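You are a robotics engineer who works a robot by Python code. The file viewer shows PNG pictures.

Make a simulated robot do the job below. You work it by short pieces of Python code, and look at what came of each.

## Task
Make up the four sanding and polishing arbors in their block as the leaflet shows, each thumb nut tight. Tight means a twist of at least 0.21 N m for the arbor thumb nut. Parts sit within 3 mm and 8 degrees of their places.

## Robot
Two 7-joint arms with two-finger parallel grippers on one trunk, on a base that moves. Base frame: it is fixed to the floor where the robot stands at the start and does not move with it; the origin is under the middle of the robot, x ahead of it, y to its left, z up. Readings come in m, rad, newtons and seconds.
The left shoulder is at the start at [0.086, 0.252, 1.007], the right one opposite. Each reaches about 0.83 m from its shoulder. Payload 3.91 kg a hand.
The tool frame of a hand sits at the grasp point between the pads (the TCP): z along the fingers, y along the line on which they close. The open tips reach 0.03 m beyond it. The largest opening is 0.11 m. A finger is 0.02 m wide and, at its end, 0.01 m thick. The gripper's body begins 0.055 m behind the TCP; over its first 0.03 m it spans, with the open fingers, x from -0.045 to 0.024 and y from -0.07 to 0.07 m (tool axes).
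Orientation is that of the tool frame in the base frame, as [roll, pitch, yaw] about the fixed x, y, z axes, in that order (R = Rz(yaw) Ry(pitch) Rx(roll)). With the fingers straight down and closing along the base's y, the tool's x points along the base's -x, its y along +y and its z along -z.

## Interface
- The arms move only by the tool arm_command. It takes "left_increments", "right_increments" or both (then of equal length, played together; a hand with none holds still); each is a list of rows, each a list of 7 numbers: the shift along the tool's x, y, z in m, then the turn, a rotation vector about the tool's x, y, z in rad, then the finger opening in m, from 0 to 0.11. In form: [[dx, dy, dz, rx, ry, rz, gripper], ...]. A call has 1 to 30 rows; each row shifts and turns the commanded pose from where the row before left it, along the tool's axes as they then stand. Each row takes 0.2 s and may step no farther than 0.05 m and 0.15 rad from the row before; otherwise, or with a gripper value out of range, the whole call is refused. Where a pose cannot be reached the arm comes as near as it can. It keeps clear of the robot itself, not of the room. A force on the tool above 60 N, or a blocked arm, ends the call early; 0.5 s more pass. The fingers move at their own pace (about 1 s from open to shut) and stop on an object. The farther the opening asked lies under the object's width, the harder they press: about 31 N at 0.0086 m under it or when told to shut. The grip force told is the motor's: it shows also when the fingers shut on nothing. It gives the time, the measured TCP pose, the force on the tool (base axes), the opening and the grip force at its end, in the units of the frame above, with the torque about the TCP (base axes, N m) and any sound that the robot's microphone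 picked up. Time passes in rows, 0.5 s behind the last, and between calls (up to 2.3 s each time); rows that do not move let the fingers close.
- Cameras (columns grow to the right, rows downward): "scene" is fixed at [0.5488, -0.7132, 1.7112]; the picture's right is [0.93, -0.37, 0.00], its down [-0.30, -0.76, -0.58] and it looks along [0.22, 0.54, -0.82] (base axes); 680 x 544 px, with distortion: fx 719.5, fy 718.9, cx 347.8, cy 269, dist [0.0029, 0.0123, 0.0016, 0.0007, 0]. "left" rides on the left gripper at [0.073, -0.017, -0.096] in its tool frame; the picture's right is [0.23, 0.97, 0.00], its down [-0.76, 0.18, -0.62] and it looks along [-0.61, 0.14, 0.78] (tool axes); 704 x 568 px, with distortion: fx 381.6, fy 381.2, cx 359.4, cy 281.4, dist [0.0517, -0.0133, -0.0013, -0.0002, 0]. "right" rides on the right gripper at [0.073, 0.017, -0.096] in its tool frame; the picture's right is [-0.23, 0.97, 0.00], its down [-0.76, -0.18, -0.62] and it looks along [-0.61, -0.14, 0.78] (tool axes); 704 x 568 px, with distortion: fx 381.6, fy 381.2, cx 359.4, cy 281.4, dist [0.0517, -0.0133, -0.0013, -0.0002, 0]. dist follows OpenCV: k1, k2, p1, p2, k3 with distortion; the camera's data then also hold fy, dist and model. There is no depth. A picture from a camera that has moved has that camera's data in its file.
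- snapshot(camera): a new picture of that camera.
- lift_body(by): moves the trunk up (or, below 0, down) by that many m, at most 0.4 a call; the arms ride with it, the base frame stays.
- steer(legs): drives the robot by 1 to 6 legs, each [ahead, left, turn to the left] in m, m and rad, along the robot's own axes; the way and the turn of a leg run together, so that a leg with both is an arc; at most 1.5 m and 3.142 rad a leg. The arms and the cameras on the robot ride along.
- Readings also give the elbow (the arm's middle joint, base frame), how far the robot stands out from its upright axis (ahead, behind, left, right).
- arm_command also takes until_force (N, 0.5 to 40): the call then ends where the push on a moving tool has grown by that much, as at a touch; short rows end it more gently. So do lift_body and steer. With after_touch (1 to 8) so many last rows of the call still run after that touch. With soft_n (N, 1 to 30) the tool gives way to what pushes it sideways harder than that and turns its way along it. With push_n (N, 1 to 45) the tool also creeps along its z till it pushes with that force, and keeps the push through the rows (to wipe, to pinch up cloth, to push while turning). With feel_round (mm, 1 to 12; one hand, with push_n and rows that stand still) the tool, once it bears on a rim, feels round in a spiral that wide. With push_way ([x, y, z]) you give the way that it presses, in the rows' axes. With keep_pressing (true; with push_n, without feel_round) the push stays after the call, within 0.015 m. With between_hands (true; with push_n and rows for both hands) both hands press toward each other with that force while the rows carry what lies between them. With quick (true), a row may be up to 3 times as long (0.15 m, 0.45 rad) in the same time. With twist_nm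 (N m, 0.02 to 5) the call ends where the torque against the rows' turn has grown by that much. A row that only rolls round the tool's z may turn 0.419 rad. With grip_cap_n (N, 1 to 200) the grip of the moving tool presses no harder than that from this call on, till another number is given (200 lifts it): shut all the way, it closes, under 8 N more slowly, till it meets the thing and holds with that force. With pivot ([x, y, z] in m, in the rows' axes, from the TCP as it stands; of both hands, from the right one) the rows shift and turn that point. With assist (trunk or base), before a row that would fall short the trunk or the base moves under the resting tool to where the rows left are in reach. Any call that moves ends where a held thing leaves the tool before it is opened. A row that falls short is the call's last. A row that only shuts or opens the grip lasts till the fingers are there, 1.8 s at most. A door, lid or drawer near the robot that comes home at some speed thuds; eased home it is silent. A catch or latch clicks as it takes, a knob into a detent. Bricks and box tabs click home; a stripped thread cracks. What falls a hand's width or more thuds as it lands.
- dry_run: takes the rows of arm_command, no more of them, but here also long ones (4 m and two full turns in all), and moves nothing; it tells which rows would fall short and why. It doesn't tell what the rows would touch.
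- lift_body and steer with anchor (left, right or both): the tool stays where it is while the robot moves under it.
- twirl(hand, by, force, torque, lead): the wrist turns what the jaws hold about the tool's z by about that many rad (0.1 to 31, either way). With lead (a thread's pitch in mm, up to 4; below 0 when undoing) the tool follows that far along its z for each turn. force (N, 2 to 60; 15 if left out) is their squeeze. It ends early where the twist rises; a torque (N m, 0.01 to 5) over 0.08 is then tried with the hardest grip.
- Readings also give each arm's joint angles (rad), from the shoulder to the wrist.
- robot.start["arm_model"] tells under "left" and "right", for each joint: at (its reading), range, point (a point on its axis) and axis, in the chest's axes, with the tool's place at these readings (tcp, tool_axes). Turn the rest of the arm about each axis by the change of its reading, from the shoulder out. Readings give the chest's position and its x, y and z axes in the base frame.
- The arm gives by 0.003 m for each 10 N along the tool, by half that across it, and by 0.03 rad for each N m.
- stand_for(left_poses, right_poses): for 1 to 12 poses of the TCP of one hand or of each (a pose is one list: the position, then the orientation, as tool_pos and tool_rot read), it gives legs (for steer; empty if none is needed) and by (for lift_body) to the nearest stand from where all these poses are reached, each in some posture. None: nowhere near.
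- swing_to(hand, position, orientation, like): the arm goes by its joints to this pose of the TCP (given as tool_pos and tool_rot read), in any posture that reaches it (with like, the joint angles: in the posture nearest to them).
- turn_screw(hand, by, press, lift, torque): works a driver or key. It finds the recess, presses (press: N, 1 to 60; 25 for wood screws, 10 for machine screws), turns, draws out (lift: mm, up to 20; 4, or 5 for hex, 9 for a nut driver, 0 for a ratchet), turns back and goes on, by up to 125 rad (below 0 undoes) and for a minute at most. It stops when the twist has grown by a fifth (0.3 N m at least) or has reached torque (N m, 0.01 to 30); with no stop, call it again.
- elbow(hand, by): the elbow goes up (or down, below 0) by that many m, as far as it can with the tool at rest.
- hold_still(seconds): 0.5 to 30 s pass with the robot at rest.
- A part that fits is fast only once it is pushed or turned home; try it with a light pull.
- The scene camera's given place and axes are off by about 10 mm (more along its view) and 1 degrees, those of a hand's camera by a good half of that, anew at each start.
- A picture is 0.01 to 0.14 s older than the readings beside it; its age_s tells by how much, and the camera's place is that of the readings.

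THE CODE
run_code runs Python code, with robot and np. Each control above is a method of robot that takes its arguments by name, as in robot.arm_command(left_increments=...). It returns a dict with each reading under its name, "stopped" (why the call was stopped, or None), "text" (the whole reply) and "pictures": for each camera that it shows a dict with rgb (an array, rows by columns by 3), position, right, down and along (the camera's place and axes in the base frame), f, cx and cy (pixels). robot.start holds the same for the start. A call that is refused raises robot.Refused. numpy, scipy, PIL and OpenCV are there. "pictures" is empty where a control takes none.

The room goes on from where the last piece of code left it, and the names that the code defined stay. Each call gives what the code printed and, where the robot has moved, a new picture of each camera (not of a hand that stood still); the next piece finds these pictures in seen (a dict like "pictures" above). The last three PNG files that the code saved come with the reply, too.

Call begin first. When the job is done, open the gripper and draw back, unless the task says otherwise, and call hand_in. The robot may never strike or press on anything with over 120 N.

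Request:
begin()

```text
The code runs in /workdir/runs/start0.
time_s: 0.0
left_tool_pos: [0.3436, 0.1224, 1.0944]
left_tool_rot: [3.141, -0.001, 3.141]
left_wrist_force: [-0.3, 0.2, 0.6]
left_torque: [0.0, -0.03, 0.01]
left_grip_width: 0.1101
left_finger_force: 0.1
left_joint angles: [2.581, 0.518, -1.065, 1.988, -0.913, 2.011, -1.426]
left_elbow: [0.3588, 0.396, 1.1339]
right_tool_pos: [0.4014, -0.1604, 1.0871]
right_tool_rot: [3.141, 0.001, 3.14]
right_wrist_force: [-0.2, -0.2, 0.6]
right_torque: [-0.04, -0.01, 0.03]
right_grip_width: 0.11
right_finger_force: 0.1
right_joint angles: [2.601, 0.635, -1.199, 1.888, -1.011, 2.011, -1.693]
right_elbow: [0.342, -0.4271, 1.134]
trunk travel left (down, up): [-0.267, 0.248]
robot x, y, heading: [-0.0013, -0.0041, 0.001]
stands out: [0.45, 0.32, 0.467, 0.499]
chest position: [0.0693, 0.0007, 1.0183]
chest axes: [[0.8158, 0.0, -0.5784], [0.0, 1.0, 0.0], [0.5784, 0.0, 0.8158]]
at 0 s; pictures: scene, right, left
```

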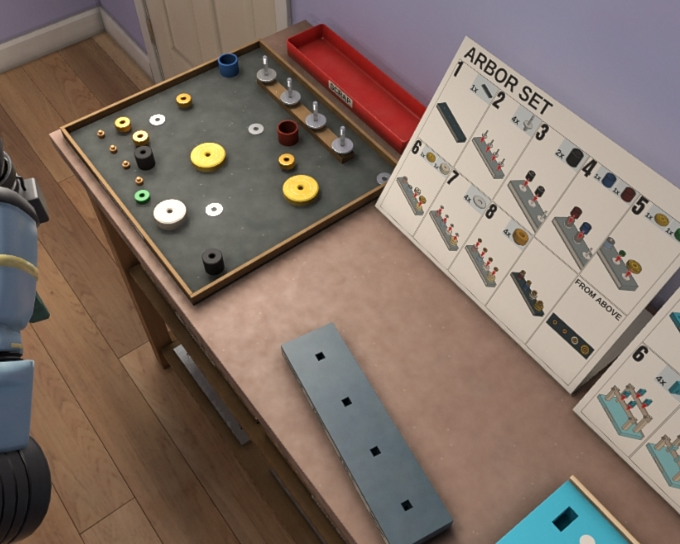

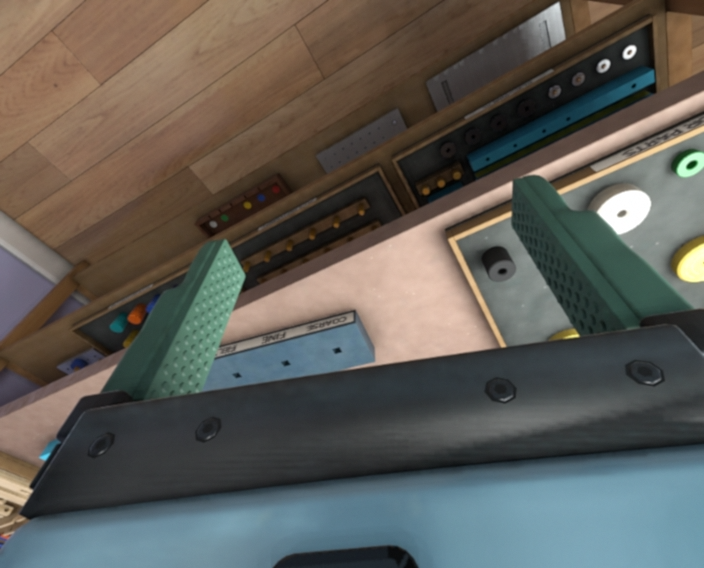

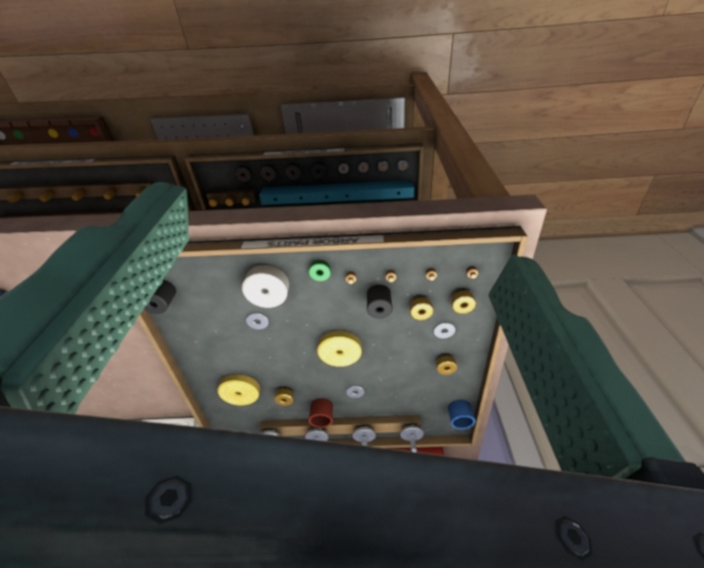

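```python
from PIL import Image
import cv2
print(robot.start.keys())
P=robot.start['pictures']
for k,v in P.items():
    print(k,{a:b for a,b in v.items() if a!='rgb'})
print(robot.start['arm_model'])
def crop(img,box,s,name):
    im=Image.fromarray(img).crop(box); im=im.resize((int(im.width*s),int(im.height*s)),Image.LANCZOS); im.save(name)
crop(P['scene']['rgb'],(370,30,680,400),3.5,'a.png')
crop(P['scene']['rgb'],(50,20,410,310),3.5,'b.png')
```

```text
dict_keys(['stopped', 'text', 'time_s', 'left_tool_pos', 'left_tool_rot', 'left_wrist_force', 'left_torque', 'left_grip_width', 'left_finger_force', 'left_joint angles', 'left_elbow', 'right_tool_pos', 'right_tool_rot', 'right_wrist_force', 'right_torque', 'right_grip_width', 'right_finger_force', 'right_joint angles', 'right_elbow', 'trunk travel left (down, up)', 'robot x, y, heading', 'stands out', 'chest position', 'chest axes', 'pictures', 'arm_model'])
scene {'position': array([ 0.5488, -0.7132,  1.7112]), 'right': array([ 0.9285, -0.3713,  0.    ]), 'down': array([-0.3027, -0.7568, -0.5794]), 'along': array([ 0.2151,  0.5379, -0.8151]), 'f': 719.5, 'cx': 347.8, 'cy': 269.0, 'fy': 718.9, 'dist': array([0.0029, 0.0123, 0.0016, 0.0007, 0.    ]), 'model': 'radial', 'age_s': 0.13}
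right {'position': array([ 0.3307, -0.144 ,  1.1821]), 'right': array([2.301e-01, 9.732e-01, 8.000e-04]), 'down': array([ 0.7613, -0.1805,  0.6227]), 'along': array([ 0.6061, -0.1428, -0.7824]), 'f': 381.6, 'cx': 359.4, 'cy': 281.4, 'fy': 381.2, 'dist': array([ 0.0517, -0.0133, -0.0013, -0.0002,  0.    ]), 'model': 'radial', 'age_s': 0.126}
left {'position': array([0.2709, 0.1055, 1.1899]), 'right': array([-0.2284,  0.9736, -0.0014]), 'down': array([0.7614, 0.1794, 0.6229]), 'along': array([ 0.6067,  0.1411, -0.7822]), 'f': 381.6, 'cx': 359.4, 'cy': 281.4, 'fy': 381.2, 'dist': array([ 0.0517, -0.0133, -0.0013, -0.0002,  0.    ]), 'model': 'radial', 'age_s': 0.122}
{'left': {'at': [2.58204, 0.51766, -1.06552, 1.9881, -0.91211, 2.00992, -1.42681], 'range': [[-1.15192, 2.96706], [-0.40143, 2.56563], [-2.56563, 2.56563], [0.03491, 2.51327], [-2.86234, 2.86234], [-2.00713, 2.00713], [-3.00197, 3.00197]], 'point': [[0.02, 0.182, 0.0], [0.02, 0.252, 0.0], [0.066, 0.3014, 0.0735], [0.1681, 0.3939, 0.2638], [0.1439, 0.3101, 0.3183], [0.0704, 0.123, 0.3751], [0.1022, 0.123, 0.3302]], 'axis': [[0.0, -1.0, 0.0], [-0.8475, 0.0, 0.5307], [-0.4612, -0.4948, -0.7365], [0.8687, -0.4207, -0.2614], [0.352, 0.8957, -0.2718], [0.8073, -0.1435, 0.5725], [-0.5784, 0.0001, 0.8157]], 'slides': [False, False, False, False, False, False, False], 'tcp': [0.1803, 0.123, 0.2201], 'tool_axes': [[-0.8157, -0.0001, -0.5784], [0.0, 1.0, -0.0001], [0.5784, -0.0001, -0.8157]]}, 'right': {'at': [2.60072, 0.63565, -1.19869, 1.88792, -1.01055, 2.00992, -1.69314], 'range': [[-1.15192, 2.96706], [-0.40143, 2.56563], [-2.56563, 2.56563], [0.03491, 2.51327], [-2.86234, 2.86234], [-2.00713, 2.00713], [-3.00197, 3.00197]], 'point': [[0.02, -0.182, 0.0], [0.02, -0.252, 0.0], [0.0614, -0.3113, 0.0689], [0.1571, -0.4271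, 0.2494], [0.1534, -0.3488, 0.3159], [0.1211, -0.1613, 0.4022], [0.1529, -0.1612, 0.3574]], 'axis': [[0.0, -1.0, 0.0], [0.8573, 0.0, -0.5149], [0.4143, -0.5937, 0.6899], [-0.9097, -0.2926, 0.2945], [-0.1548, 0.8973, 0.4133], [-0.8098, 0.1244, -0.5734], [0.5781, 0.0017, -0.816]], 'slides': [False, False, False, False, False, False, False], 'tcp': [0.2309, -0.161, 0.2472], 'tool_axes': [[-0.816, 0.0023, -0.5781], [0.0009, 1.0, 0.0027], [0.5781, 0.0017, -0.816]]}}
at 0 s; pictures: a.png, b.png
```

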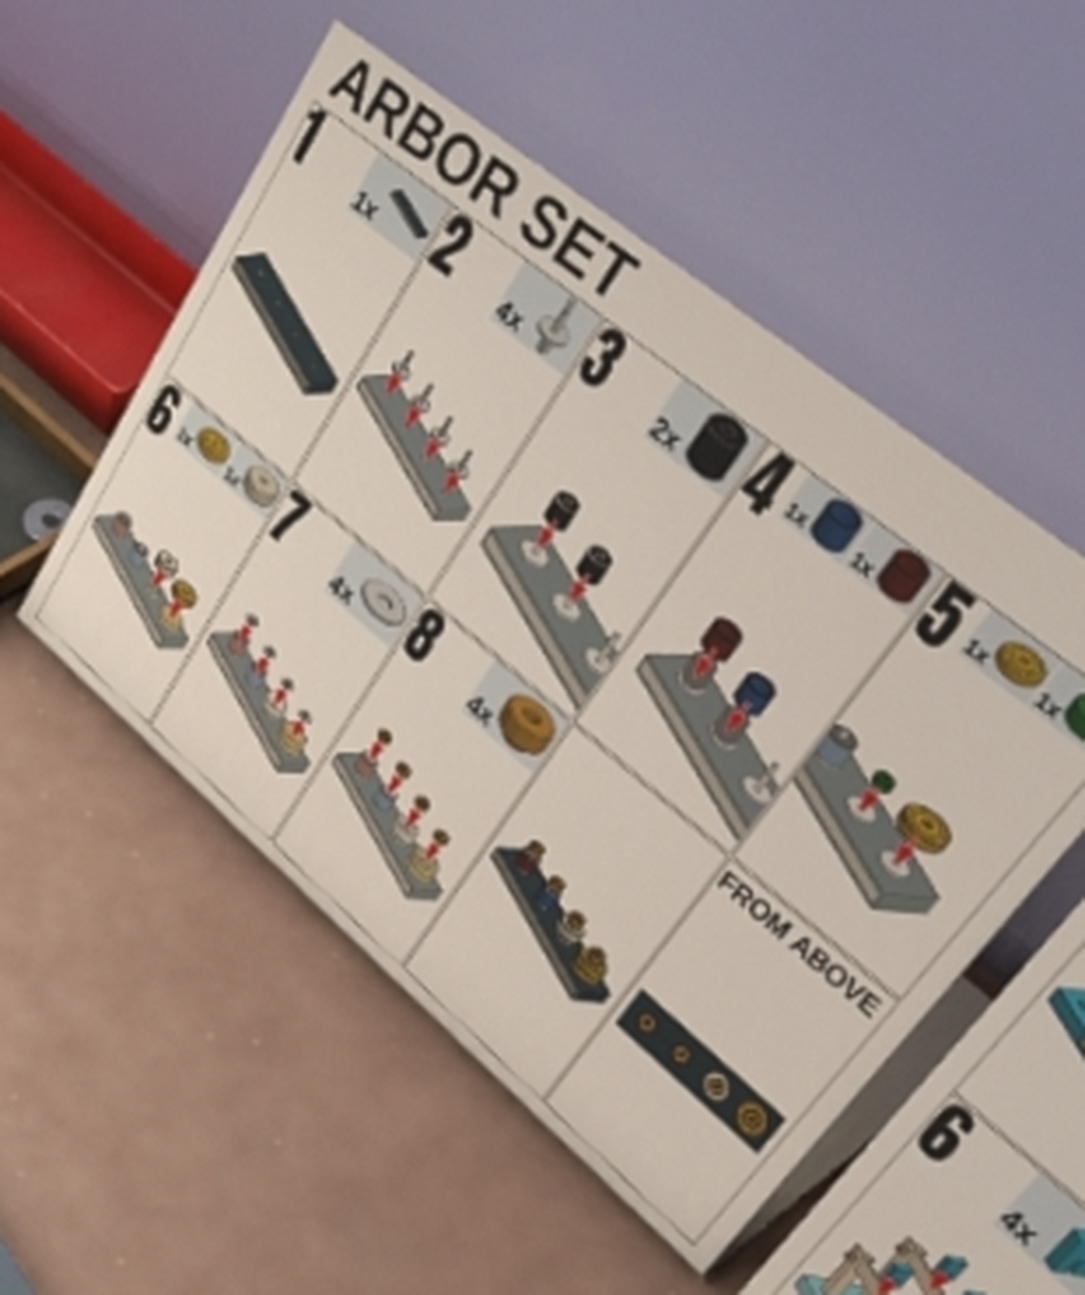

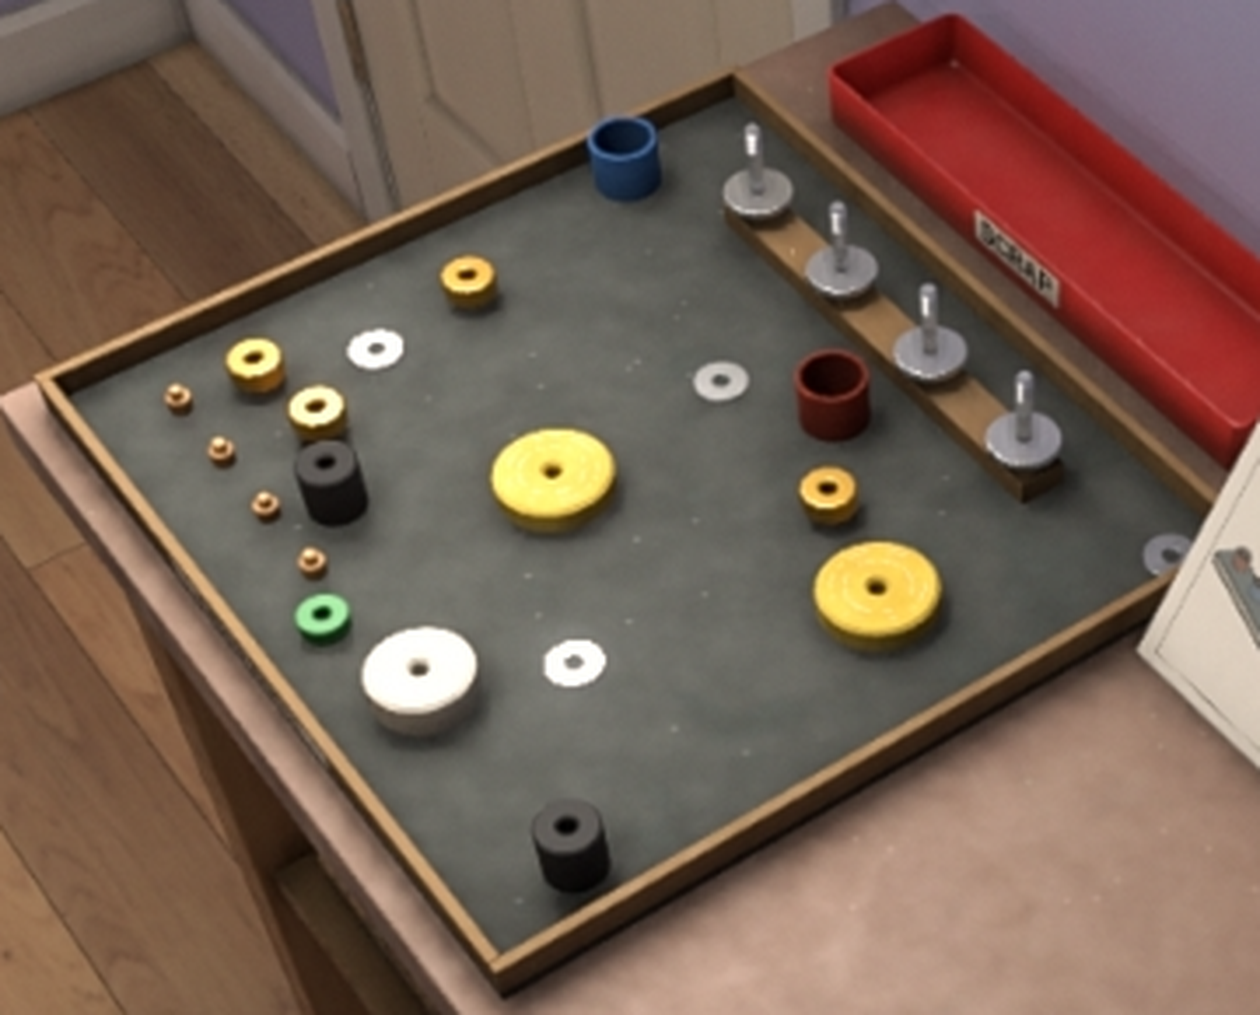

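```python
from scipy.spatial.transform import Rotation as Rot
np.set_printoptions(precision=4,suppress=True,linewidth=150)
def Kof(c): return np.array([[c['f'],0,c['cx']],[0,c['fy'],c['cy']],[0,0,1.]])
def Rof(c): return np.array([c['right'],c['down'],c['along']]).T
def ray(c,uv):
    p=cv2.undistortPoints(np.array([[uv]],float),Kof(c),np.array(c['dist']))[0,0]
    d=Rof(c)@np.array([p[0],p[1],1]); return np.array(c['position']),d/np.linalg.norm(d)
def onz(c,uv,z):
    o,d=ray(c,uv); return o+d*(z-o[2])/d[2]
def proj(c,X):
    X=np.atleast_2d(X); Xc=(X-c['position'])@Rof(c)
    uv,_=cv2.projectPoints(Xc.astype(float),np.zeros(3),np.zeros(3),Kof(c),np.array(c['dist'])); return uv[:,0].squeeze()
def tri(obs):
    A=np.zeros((3,3));b=np.zeros(3);rs=[ray(c,uv) for c,uv in obs]
    for o,d in rs:
        M=np.eye(3)-np.outer(d,d);A+=M;b+=M@o
    X=np.linalg.solve(A,b)
    return X,[float(np.linalg.norm(np.cross(X-o,d))) for o,d in rs]
S,L,Rr=P['scene'],P['left'],P['right']
for n,a,b in [('white',(169.5,210.5),(265,291)),('yel',(207.5,154.5),(339.5,352)),('yel2',(300,187.5),(238,393)),('wash',(214,209),(257,321.5)),('wash2',(157,119.5),(444.5,330.5)),('green',(142,195),(319.5,272))]:
    print(n,tri([(S,a),(L,b)]))
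for a,b in [((320,356),(338,350)),((346.5,401),(286,363)),((376,451),(237,375))]:
    print(tri([(S,a),(Rr,b)]))
print(tri([(L,(265,291)),(Rr,(622,213))]))
```

```text
white (array([0.5627, 0.0619, 0.8562]), [0.004876985015577012, 0.004876985015576959])
yel (array([0.6498, 0.1642, 0.851 ]), [0.005797608634589409, 0.0057976086345893785])
yel2 (array([0.7685, 0.0383, 0.8514]), [0.006549963124857962, 0.006549963124857895])
wash (array([0.6292, 0.0539, 0.8403]), [0.005458974130958337, 0.005458974130958335])
wash2 (array([0.5908, 0.2899, 0.8403]), [0.005206195985988373, 0.00520619598598819])
green (array([0.5294, 0.1179, 0.8469]), [0.004480579154223653, 0.004480579154223999])
(array([ 0.6905, -0.2605,  0.8478]), [0.0038083700255275607, 0.0038083700255276665])
(array([ 0.6997, -0.3352,  0.8472]), [0.003943902154324032, 0.003943902154324026])
(array([ 0.7098, -0.4109,  0.8451]), [0.004412162619556644, 0.004412162619556725])
(array([0.5713, 0.0628, 0.847 ]), [0.003713854499809788, 0.0037138544998099278])
at 0 s; pictures: none, as the robot has not moved
```

```python
for n,uv,z in [('table corner',(51,133),.83),('table edge',(200,345),.83),('edge',(345,540),.83),('tray c1',(62,128),.85),('tray c2',(193,295),.85),('tray c3',(261,41),.85),('leaf bl',(376,208),.83),('leaf br',(572,394),.83),('blk1',(281,345),.855),('blk2',(333,323),.855),('blk3',(452,521),.855),('h4',(407,505),.855),('h1',(320,356),.855),('arb1',(266,75),.86),('arb4',(342.5,145),.86),('wash4',(384,179),.835),('blue',(228,58),.86),('blk',(212.5,256),.86),('other',(573,478),.85)]:
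    print(n,onz(S,uv,z))
print(onz(L,(545,208),.83),onz(L,(200,215),.83),onz(Rr,(700,90),.83),onz(Rr,(250,292),.83),onz(Rr,(20,405),.83))
print(robot.start['text'])
```

```text
table corner [0.4105 0.3295 0.83  ]
table edge [ 0.5412 -0.176   0.83  ]
edge [ 0.632  -0.4958  0.83  ]
tray c1 [0.4328 0.3112 0.85  ]
tray c2 [ 0.5533 -0.1049  0.85  ]
tray c3 [0.8204 0.41   0.85  ]
leaf bl [ 0.8677 -0.0372  0.83  ]
leaf br [ 0.9833 -0.4329  0.83  ]
blk1 [ 0.6435 -0.2321  0.855 ]
blk2 [ 0.7216 -0.2259  0.855 ]
blk3 [ 0.7536 -0.5284  0.855 ]
h4 [ 0.7125 -0.4921  0.855 ]
h1 [ 0.6867 -0.2676  0.855 ]
arb1 [0.7959 0.301  0.86  ]
arb4 [0.8589 0.0859 0.86  ]
wash4 [0.9025 0.0113 0.835 ]
blue [0.7459 0.3722 0.86  ]
blk [ 0.5974 -0.0557  0.86  ]
other [ 0.9143 -0.5356  0.85  ]
[0.4117 0.335  0.83  ] [ 0.5017 -0.0128  0.83  ] [0.4728 0.1101 0.83  ] [ 0.5891 -0.3398  0.83  ] [ 0.7192 -0.7659  0.83  ]
time_s: 0.0
left_tool_pos: [0.3436, 0.1224, 1.0944]
left_tool_rot: [3.141, -0.001, 3.141]
left_wrist_force: [-0.3, 0.2, 0.6]
left_torque: [0.0, -0.03, 0.01]
left_grip_width: 0.1101
left_finger_force: 0.1
left_joint angles: [2.581, 0.518, -1.065, 1.988, -0.913, 2.011, -1.426]
left_elbow: [0.3588, 0.396, 1.1339]
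right_tool_pos: [0.4014, -0.1604, 1.0871]
right_tool_rot: [3.141, 0.001, 3.14]
right_wrist_force: [-0.2, -0.2, 0.6]
right_torque: [-0.04, -0.01, 0.03]
right_grip_width: 0.11
right_finger_force: 0.1
right_joint angles: [2.601, 0.635, -1.199, 1.888, -1.011, 2.011, -1.693]
right_elbow: [0.342, -0.4271, 1.134]
trunk travel left (down, up): [-0.267, 0.248]
robot x, y, heading: [-0.0013, -0.0041, 0.001]
stands out: [0.45, 0.32, 0.467, 0.499]
chest position: [0.0693, 0.0007, 1.0183]
chest axes: [[0.8158, 0.0, -0.5784], [0.0, 1.0, 0.0], [0.5784, 0.0, 0.8158]]
at 0 s; pictures: none, as the robot has not moved
```

```python
TH=0.265
U=np.array([np.cos(TH),np.sin(TH),0]);V=np.array([-np.sin(TH),np.cos(TH),0]);Z=np.array([0,0,1.])
def T2B(u,v,z): return u*U+v*V+z*Z
def B2T(p): return np.array([p@U,p@V,p[2]])
print('wheel',onz(S,(50,485),.1),onz(S,(50,485),.15), 'body',onz(S,(33,400),.4))
print('leg foot',B2T(onz(L,(418,73),0)),B2T(onz(S,(160,368),0)))
print(B2T(tri([(L,(283,104)),(Rr,(428,83))])[0]),B2T(tri([(L,(404,97)),(Rr,(560,3))])[0]))
print(B2T(tri([(L,(186,157)),(Rr,(392,158))])[0]))
def Rdown(yaw): # yaw: heading of -tool x
    return Rot.from_euler('z',yaw).as_matrix()@np.diag([-1,1,-1.])
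def eul(R): return Rot.from_matrix(R).as_euler('xyz')
def pose6(p,R): return [float(x) for x in list(p)+list(eul(R))]
for hand in ['left','right']:
  for name,pts in [('tray',[(.55,.14),(.85,.08),(.85,-.14),(.87,-.22),(.56,-.2)]),('block',[(.593,-.438),(.559,-.661)]),('all',[(.55,.14),(.85,.08),(.85,-.14),(.87,-.22),(.56,-.2),(.593,-.438),(.559,-.661)])]:
    ps=[pose6(T2B(u,v,.86),Rdown(TH)) for u,v in pts]
    r=robot.stand_for(**{hand+'_poses':ps}); print(hand,name,r.get('text'))
```

```text
wheel [0.1263 0.0442 0.1   ] [0.1394 0.0207 0.15  ] body [0.1987 0.0885 0.4   ]
leg foot [0.51   0.1826 0.    ] [0.4816 0.182  0.    ]
[ 0.5478 -0.177   0.1245] [0.5436 0.1351 0.1191]
[ 0.5409 -0.2972  0.4914]
left tray legs: [[0.225, -0.15, 0.0], [0.0, 0.0, -0.262]]
by: -0.1
left block legs: [[0.225, -0.45, 0.0]]
by: 0.0
left all legs: [[0.225, -0.075, 0.0], [0.0, 0.0, -1.047]]
by: -0.2
right tray legs: [[0.15, 0.225, 0.0], [0.0, 0.0, 0.524]]
by: 0.0
right block legs: [[0.15, -0.075, 0.0]]
by: 0.0
right all legs: [[0.15, 0.15, 0.0], [0.0, 0.0, 0.524]]
by: -0.1
at 0 s; pictures: scene
```

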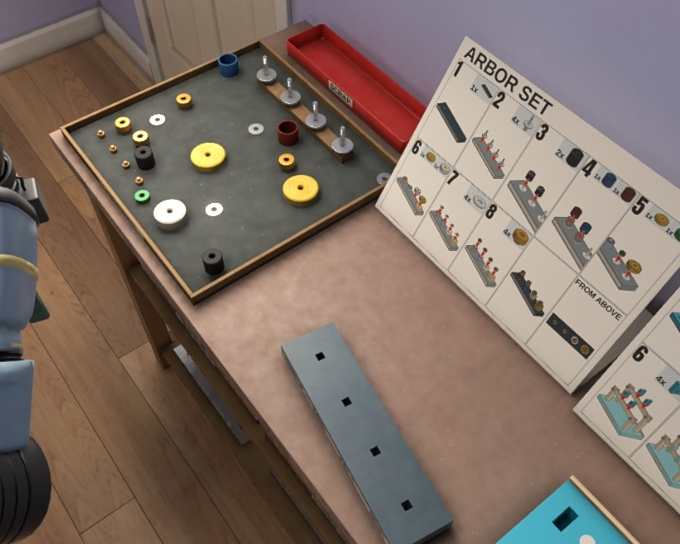

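```python
last={'r':robot.start}
GR={'left':0.11,'right':0.11}
def upd(r):
    last['r']=r; return r
def tp(h,r=None):
    r=r or last['r']; return np.array(r[h+'_tool_pos']),Rot.from_euler('xyz',r[h+'_tool_rot']).as_matrix()
def mkrows(p0,R0,p1,R1,g,step=0.04,rstep=0.12,nmin=1):
    rv=Rot.from_matrix(R0.T@R1).as_rotvec()
    n=max(nmin,int(np.ceil(np.linalg.norm(p1-p0)/step)),int(np.ceil(np.linalg.norm(rv)/rstep)))
    rows=[];R=R0.copy();dR=Rot.from_rotvec(rv/n).as_matrix()
    for i in range(n):
        rows.append([float(x) for x in list(R.T@(p1-p0)/n)+list(rv/n)+[g]]);R=R@dR
    return rows
def brief(r,h):
    p,R=tp(h,r)
    print(f"[{h}] t={r['time_s']} T={B2T(p)} rot={np.array(r[h+'_tool_rot'])} F={r[h+'_wrist_force']} M={r[h+'_torque']} w={r[h+'_grip_width']} f={r[h+'_finger_force']} stop={r['stopped']}")
def cmd(h,rows,**kw):
    GR[h]=rows[-1][6]
    return upd(robot.arm_command(**{h+'_increments':rows},**kw))
def move(h,p=None,R=None,g=None,step=0.04,rstep=0.12,nmin=1,q=False,**kw):
    p0,R0=tp(h); p=p0 if p is None else np.array(p); R=R0 if R is None else R; g=GR[h] if g is None else g
    rows=mkrows(p0,R0,p,R,g,step,rstep,nmin)
    for i in range(0,len(rows),30):
        r=cmd(h,rows[i:i+30],**kw)
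        if r['stopped']: break
    if not q or r['stopped']: brief(r,h)
    return r
def dry(h,p,R):
    p0,R0=tp(h); rows=mkrows(p0,R0,np.array(p),R,GR[h],0.05,0.15)[:30]
    r=robot.dry_run(**{h+'_increments':rows}); print(r['text']); return r
def Ry(a): return Rot.from_euler('y',a).as_matrix()
def Rz(a): return Rot.from_euler('z',a).as_matrix()
def Rx(a): return Rot.from_euler('x',a).as_matrix()
dry('right',[0.40,-0.16,1.08],Ry(0.6)@Rdown(0))
dry('right',[0.36,-0.2,1.05],Ry(0.5)@Rdown(0))
```

```text
every row is in reach
every row is in reach
at 0 s; pictures: scene
```

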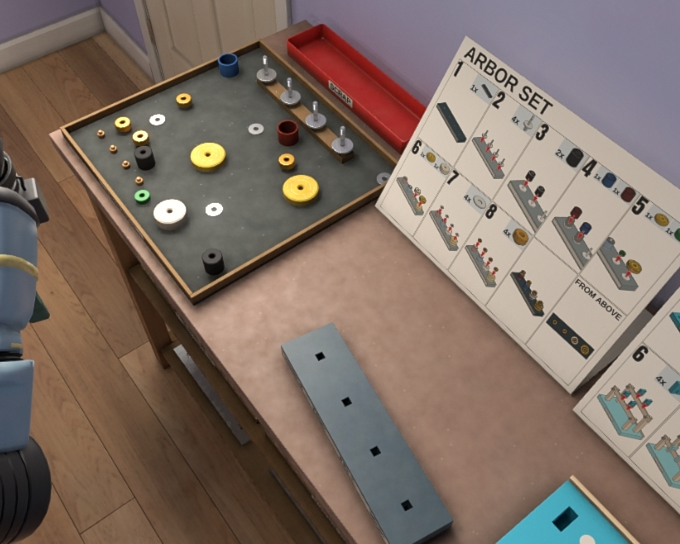

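```python
r=move('right',[0.36,-0.2,1.05],Ry(0.5)@Rdown(0)); print(r['text'])
```

```text
[right] t=1.4 T=[ 0.2943 -0.288   1.0496] rot=[ 3.137 -0.502 -3.141] F=[-0.1, -1.1, 0.7] M=[0.03, -0.01, 0.0] w=0.11 f=0.0 stop=None
time_s: 1.4
left_tool_pos: [0.3436, 0.1222, 1.0945]
left_tool_rot: [3.141, -0.001, 3.141]
left_wrist_force: [0.0, 0.6, -0.1]
left_torque: [0.01, -0.04, 0.0]
left_grip_width: 0.1101
left_finger_force: 0.0
left_joint angles: [2.581, 0.518, -1.065, 1.988, -0.913, 2.009, -1.426]
left_elbow: [0.3588, 0.396, 1.1339]
right_tool_pos: [0.3595, -0.2009, 1.0496]
right_tool_rot: [3.137, -0.502, -3.141]
right_wrist_force: [-0.1, -1.1, 0.7]
right_torque: [0.03, -0.01, 0.0]
right_grip_width: 0.11
right_finger_force: 0.0
right_joint angles: [2.569, 0.77, -1.396, 1.894, -0.627, 2.012, -1.726]
right_elbow: [0.3273, -0.4617, 1.1093]
right joints allow a turn about the tool's z of: [4.887, -1.222]
trunk travel left (down, up): [-0.267, 0.248]
robot x, y, heading: [-0.0013, -0.0041, 0.001]
stands out: [0.506, 0.32, 0.467, 0.532]
chest position: [0.0693, 0.0006, 1.0184]
chest axes: [[0.8158, 0.0001, -0.5783], [0.0, 1.0, 0.0001], [0.5783, -0.0001, 0.8158]]
at 1 s; pictures: scene, right
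```

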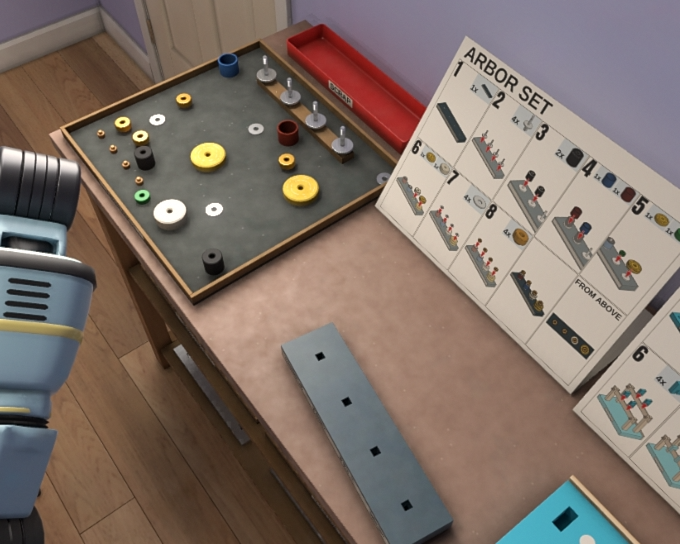

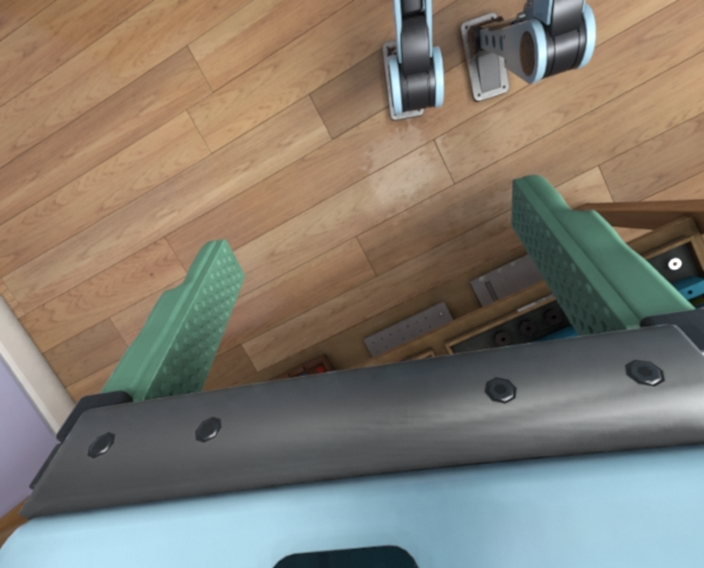

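```python
c=seen['right']
print(onz(c,(405,118),0),onz(c,(490,98),0),[onz(c,(420,110),z) for z in (.3,.4,.5)],[onz(c,(565,70),z) for z in (.3,.4,.5)])
print('wall',B2T(onz(c,(0,290),0)),B2T(onz(c,(75,400),0)))
r=move('right',[0.38,-0.2,1.08],Rdown(0))
r=upd(robot.steer(legs=[[0,0,0.264],[0.10,-0.2,0]])); print(r['text'])
```

```text
[ 0.0883 -0.1257  0.    ] [0.0922 0.1083 0.    ] [array([ 0.1453, -0.108 ,  0.3   ]), array([ 0.1679, -0.117 ,  0.4   ]), array([ 0.1906, -0.1259,  0.5   ])] [array([0.1409, 0.1773, 0.3   ]), array([0.164 , 0.1355, 0.4   ]), array([0.1872, 0.0937, 0.5   ])]
wall [-0.0852 -1.5856  0.    ] [ 0.3589 -1.5733  0.    ]
[right] t=2.9 T=[ 0.3152 -0.293   1.0803] rot=[-3.14   0.    -3.135] F=[-0.5, 0.2, -0.7] M=[-0.03, 0.04, -0.02] w=0.11 f=0.1 stop=None
time_s: 6.5
left_tool_pos: [0.4505, 0.0363, 1.0944]
left_tool_rot: [-3.141, -0.002, -2.876]
left_wrist_force: [-0.6, 0.3, 0.4]
left_torque: [0.0, 0.01, 0.0]
left_grip_width: 0.1101
left_finger_force: 0.0
left_joint angles: [2.58, 0.518, -1.066, 1.99, -0.915, 2.009, -1.428]
left_elbow: [0.3946, 0.3073, 1.1367]
right_tool_pos: [0.5727, -0.264, 1.0797]
right_tool_rot: [-3.141, 0.001, -2.871]
right_wrist_force: [0.0, -0.5, -0.5]
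right_torque: [-0.02, 0.01, 0.03]
right_grip_width: 0.11
right_finger_force: 0.0
right_joint angles: [2.688, 0.789, -1.293, 1.997, -0.944, 1.96, -1.763]
right_elbow: [0.5712, -0.5419, 1.139]
trunk travel left (down, up): [-0.268, 0.247]
robot x, y, heading: [0.1547, -0.1701, 0.267]
stands out: [0.431, 0.319, 0.467, 0.539]
chest position: [0.2187, -0.1528, 1.0198]
chest axes: [[0.7877, 0.2136, -0.5778], [-0.2615, 0.9652, 0.0004], [0.5578, 0.1508, 0.8162]]
at 6 s; pictures: scene, right, left
```

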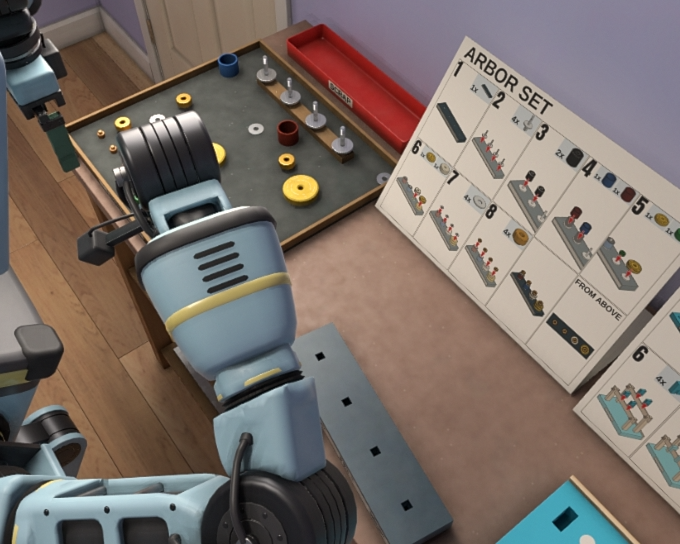

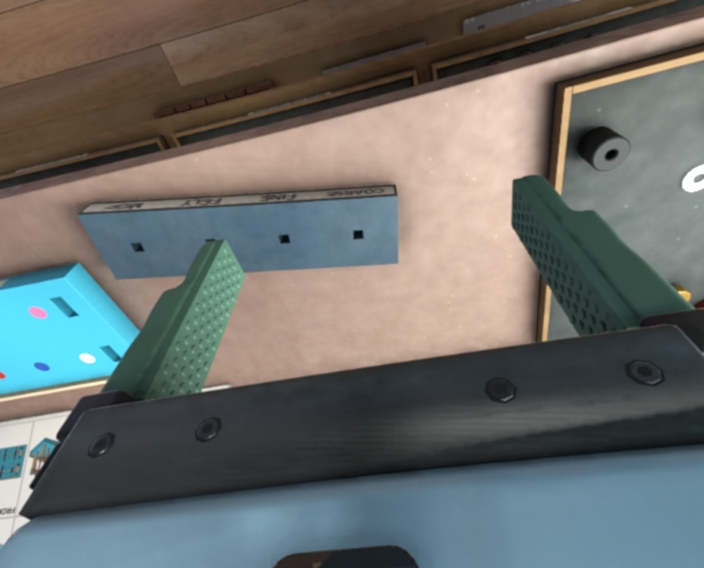

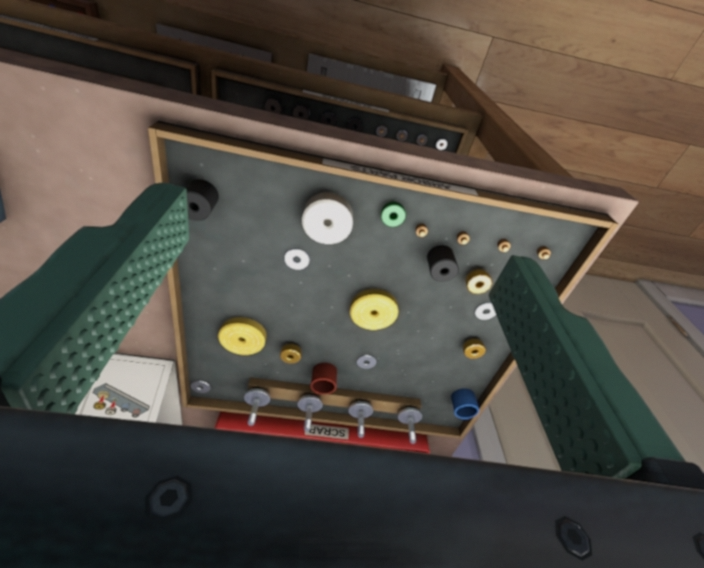

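```python
o,d=ray(S,(467,37)); t=(-0.263-o@V)/(d@V); print(B2T(o+t*d))
def RT(yaw=0,tilt=0): return Rz(TH+yaw)@Ry(-tilt)@np.diag([-1,1,-1.])
dry('right',T2B(.68,-.42,1.08),RT(0,0.6))
r=move('right',T2B(.68,-.42,1.08),RT(0,0.6)); 
```

```text
[ 0.9771 -0.263   1.0881]
every row is in reach
[right] t=7.9 T=[ 0.6802 -0.4176  1.0766] rot=[ 3.138  0.592 -2.875] F=[-0.8, 0.5, -0.9] M=[-0.01, -0.03, 0.01] w=0.11 f=0.1 stop=None
at 8 s; pictures: scene, right
```

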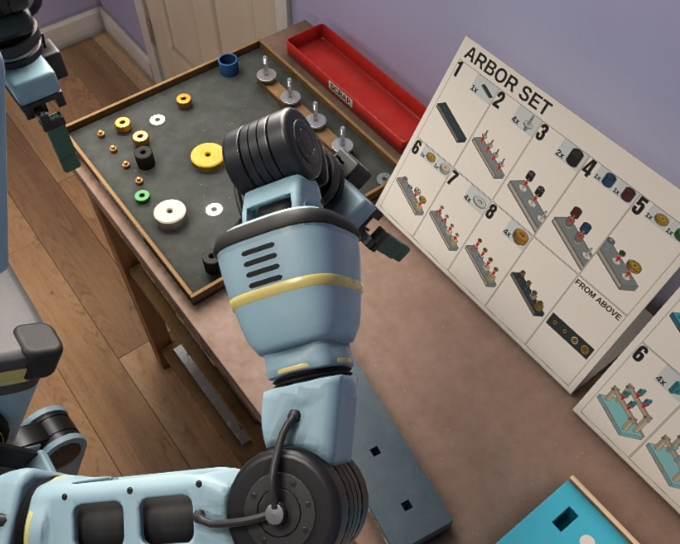

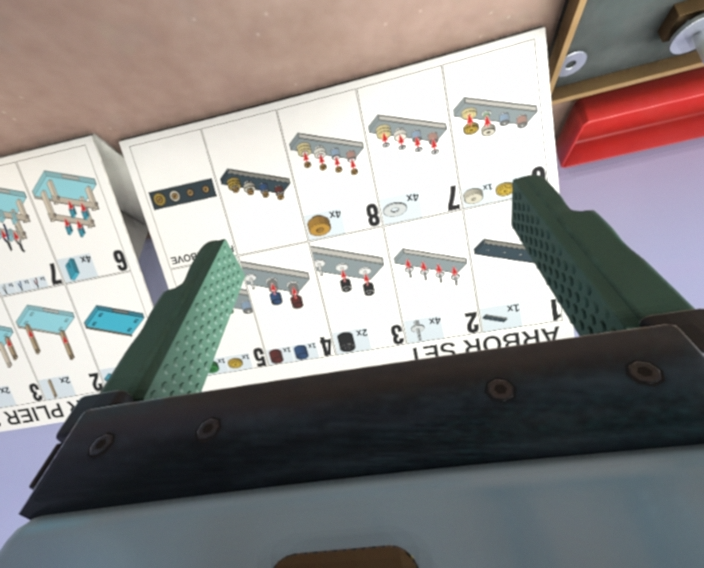

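```python
r=upd(robot.steer(legs=[[0.08,0,0]])); print(r['robot x, y, heading'],r['stopped'])
def snap(h):
    r=robot.snapshot(camera=h); return r['pictures'][h]
def up(c,name,box=(60,0,680,400),s=2.2):
    im=Image.fromarray(c['rgb']).crop(box).rotate(180); im.resize((int(im.width*s),int(im.height*s)),Image.LANCZOS).save(name)
r=move('right',T2B(.83,-.39,1.04),RT(0,0.65)); c1=snap('right'); up(c1,'a.png')
r=move('right',T2B(.83,-.55,1.04),RT(0,0.65)); c2=snap('right'); up(c2,'b.png')
```

```text
[0.2262, -0.1502, 0.263] None
[right] t=10.3 T=[ 0.8331 -0.3921  1.0377] rot=[-3.14   0.65  -2.875] F=[-0.3, 0.1, 0.9] M=[0.01, 0.03, 0.07] w=0.11 f=0.1 stop=None
[right] t=11.5 T=[ 0.8256 -0.5486  1.0431] rot=[ 3.14   0.653 -2.874] F=[0.1, 0.8, -0.3] M=[0.01, -0.01, 0.0] w=0.11 f=0.0 stop=None
at 11 s; pictures: scene, right, left, a.png, b.png
```

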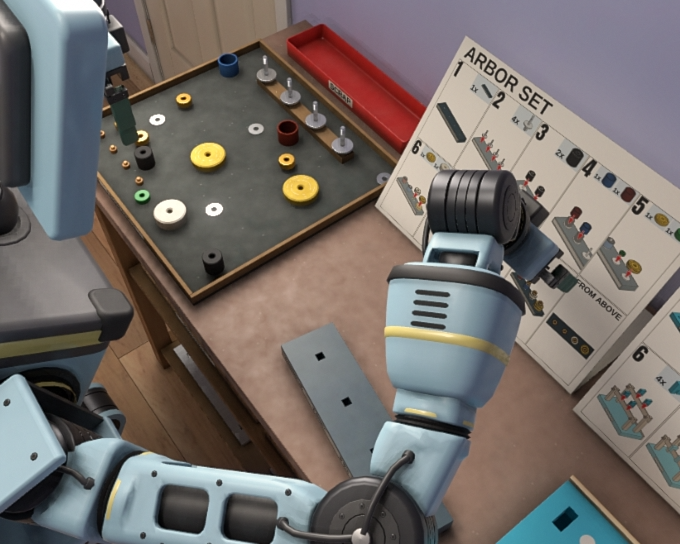

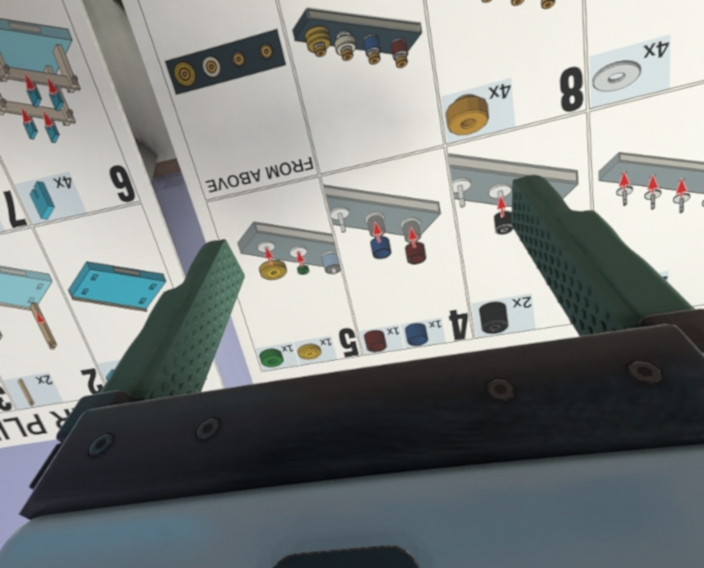

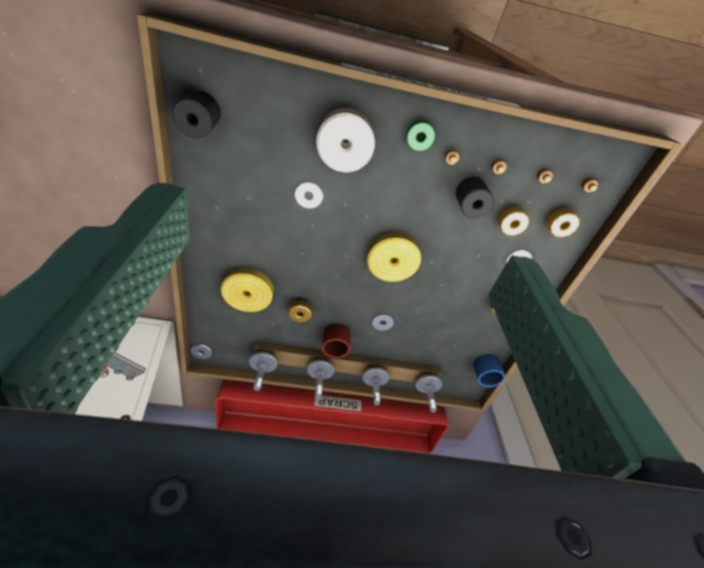

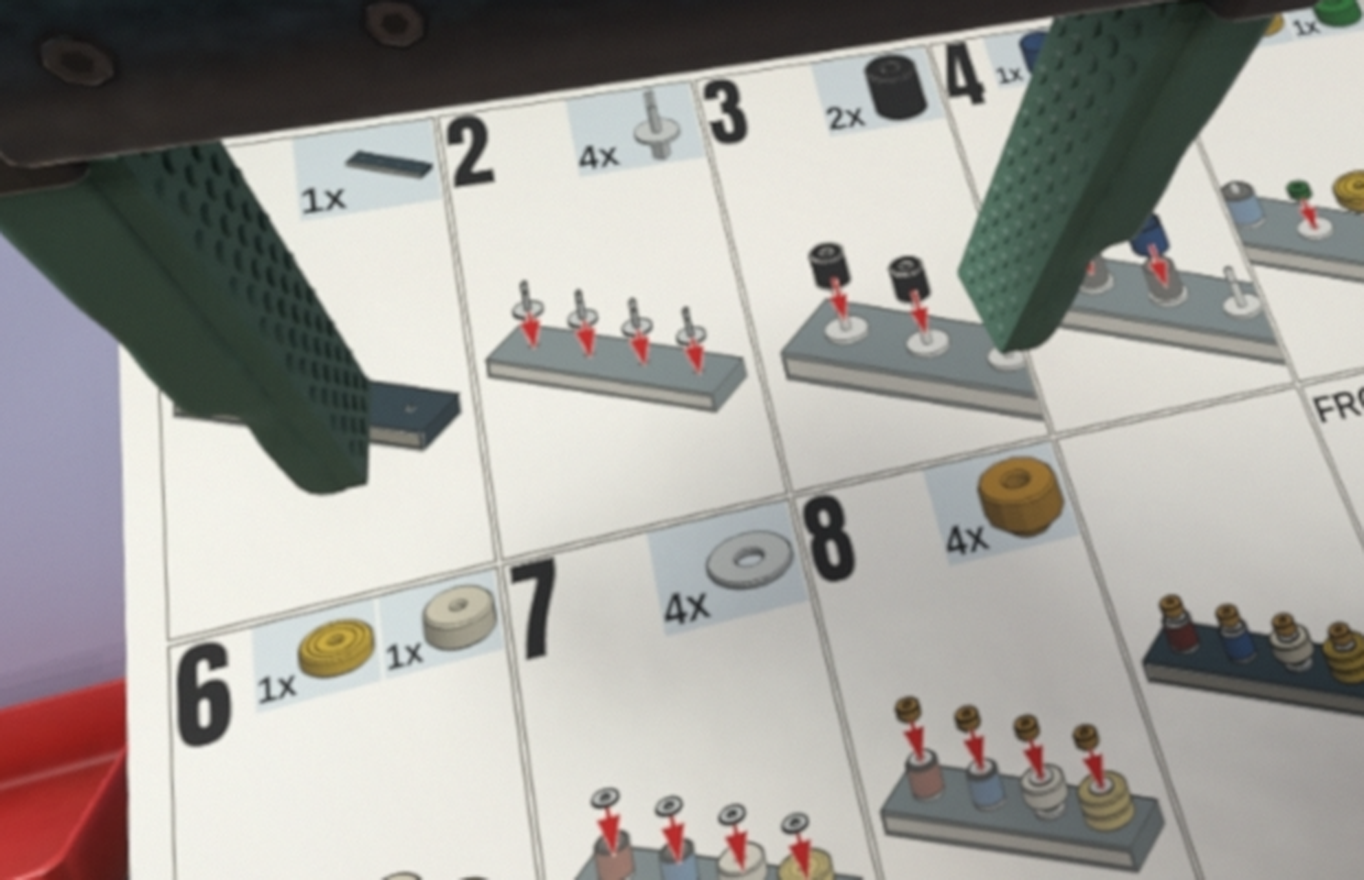

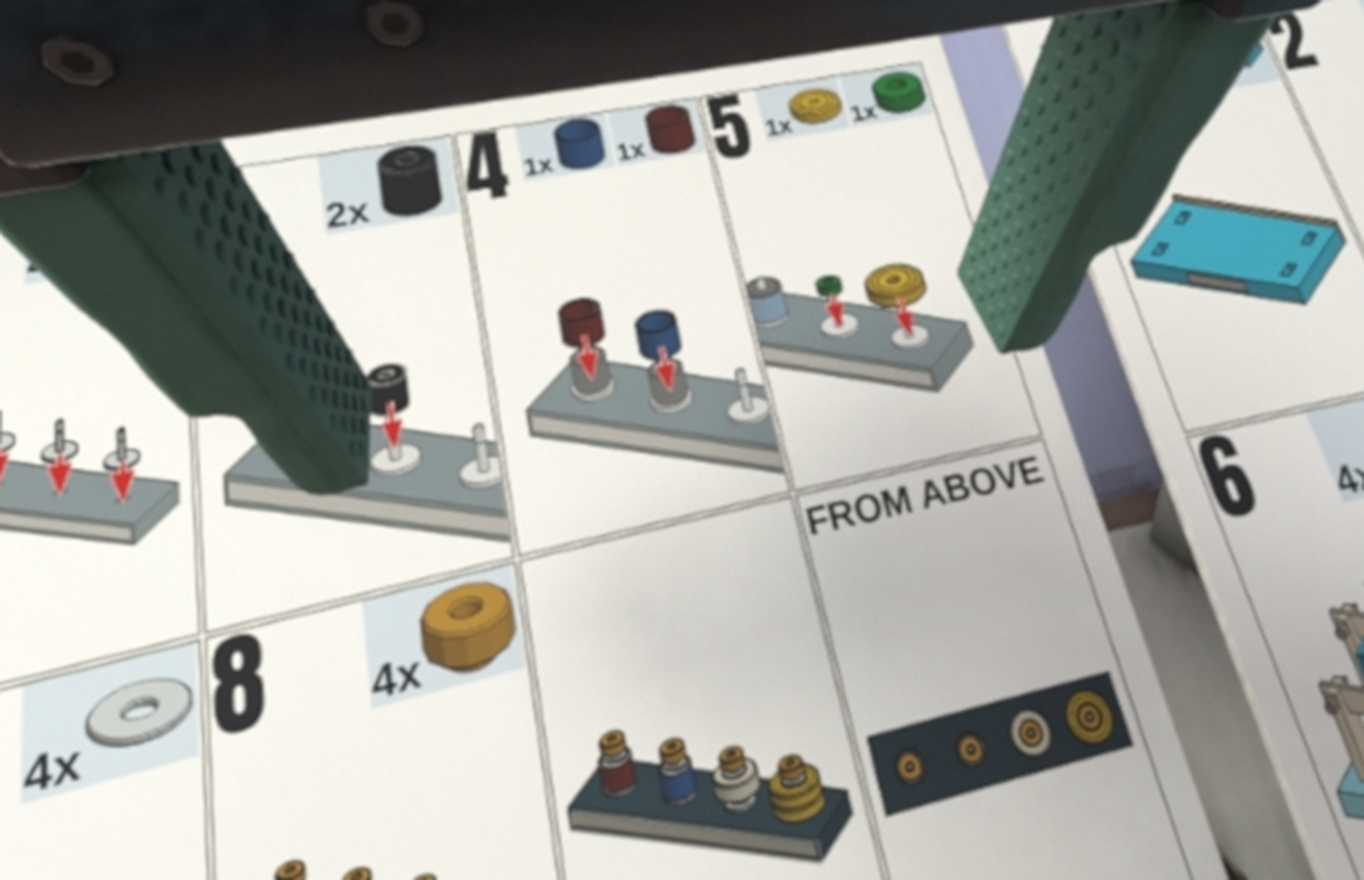

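```python
r=move('right',T2B(.77,-.37,0.97),RT(0,0.55)); c3=snap('right'); up(c3,'a.png')
r=move('right',T2B(.70,-.45,1.0),RT(0,0.2))
r=move('right',T2B(.57,-.55,.98),RT(0,0)); c4=snap('right'); up(c4,'b.png',box=(0,0,704,400),s=2)
print(r['text'])
```

```text
[right] t=13.2 T=[ 0.7719 -0.369   0.9674] rot=[ 3.141  0.547 -2.879] F=[-0.1, 0.2, 0.0] M=[-0.01, 0.05, 0.01] w=0.11 f=0.0 stop=None
[right] t=14.3 T=[ 0.6989 -0.4472  1.0059] rot=[ 3.139  0.197 -2.877] F=[0.9, 0.1, 0.3] M=[-0.02, 0.0, -0.02] w=0.11 f=0.0 stop=None
[right] t=15.7 T=[ 0.5697 -0.5522  0.9771] rot=[-3.133  0.005 -2.876] F=[-0.8, 0.6, -0.3] M=[-0.02, 0.0, -0.04] w=0.11 f=0.1 stop=None
time_s: 15.7
left_tool_pos: [0.5293, 0.0581, 1.0942]
left_tool_rot: [-3.141, -0.002, -2.878]
left_wrist_force: [0.2, 0.8, -0.6]
left_torque: [-0.01, 0.0, 0.0]
left_grip_width: 0.1101
left_finger_force: 0.0
left_joint angles: [2.59, 0.515, -1.063, 1.983, -0.908, 2.014, -1.426]
left_elbow: [0.4735, 0.3233, 1.1361]
right_tool_pos: [0.6944, -0.3837, 0.9771]
right_tool_rot: [-3.133, 0.005, -2.876]
right_wrist_force: [-0.8, 0.6, -0.3]
right_torque: [-0.02, 0.0, -0.04]
right_grip_width: 0.11
right_finger_force: 0.1
right_joint angles: [2.473, 1.271, -1.333, 2.157, -1.21, 1.941, -2.18]
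right_elbow: [0.5713, -0.6386, 1.0451]
right joints allow a turn about the tool's z of: [5.236, -0.698]
trunk travel left (down, up): [-0.265, 0.25]
robot x, y, heading: [0.2265, -0.1501, 0.263]
stands out: [0.442, 0.32, 0.467, 0.632]
chest position: [0.2964, -0.1328, 1.0152]
chest axes: [[0.7863, 0.2115, -0.5805], [-0.2599, 0.9656, -0.0001], [0.5606, 0.151, 0.8142]]
at 16 s; pictures: scene, right, a.png, b.png
```

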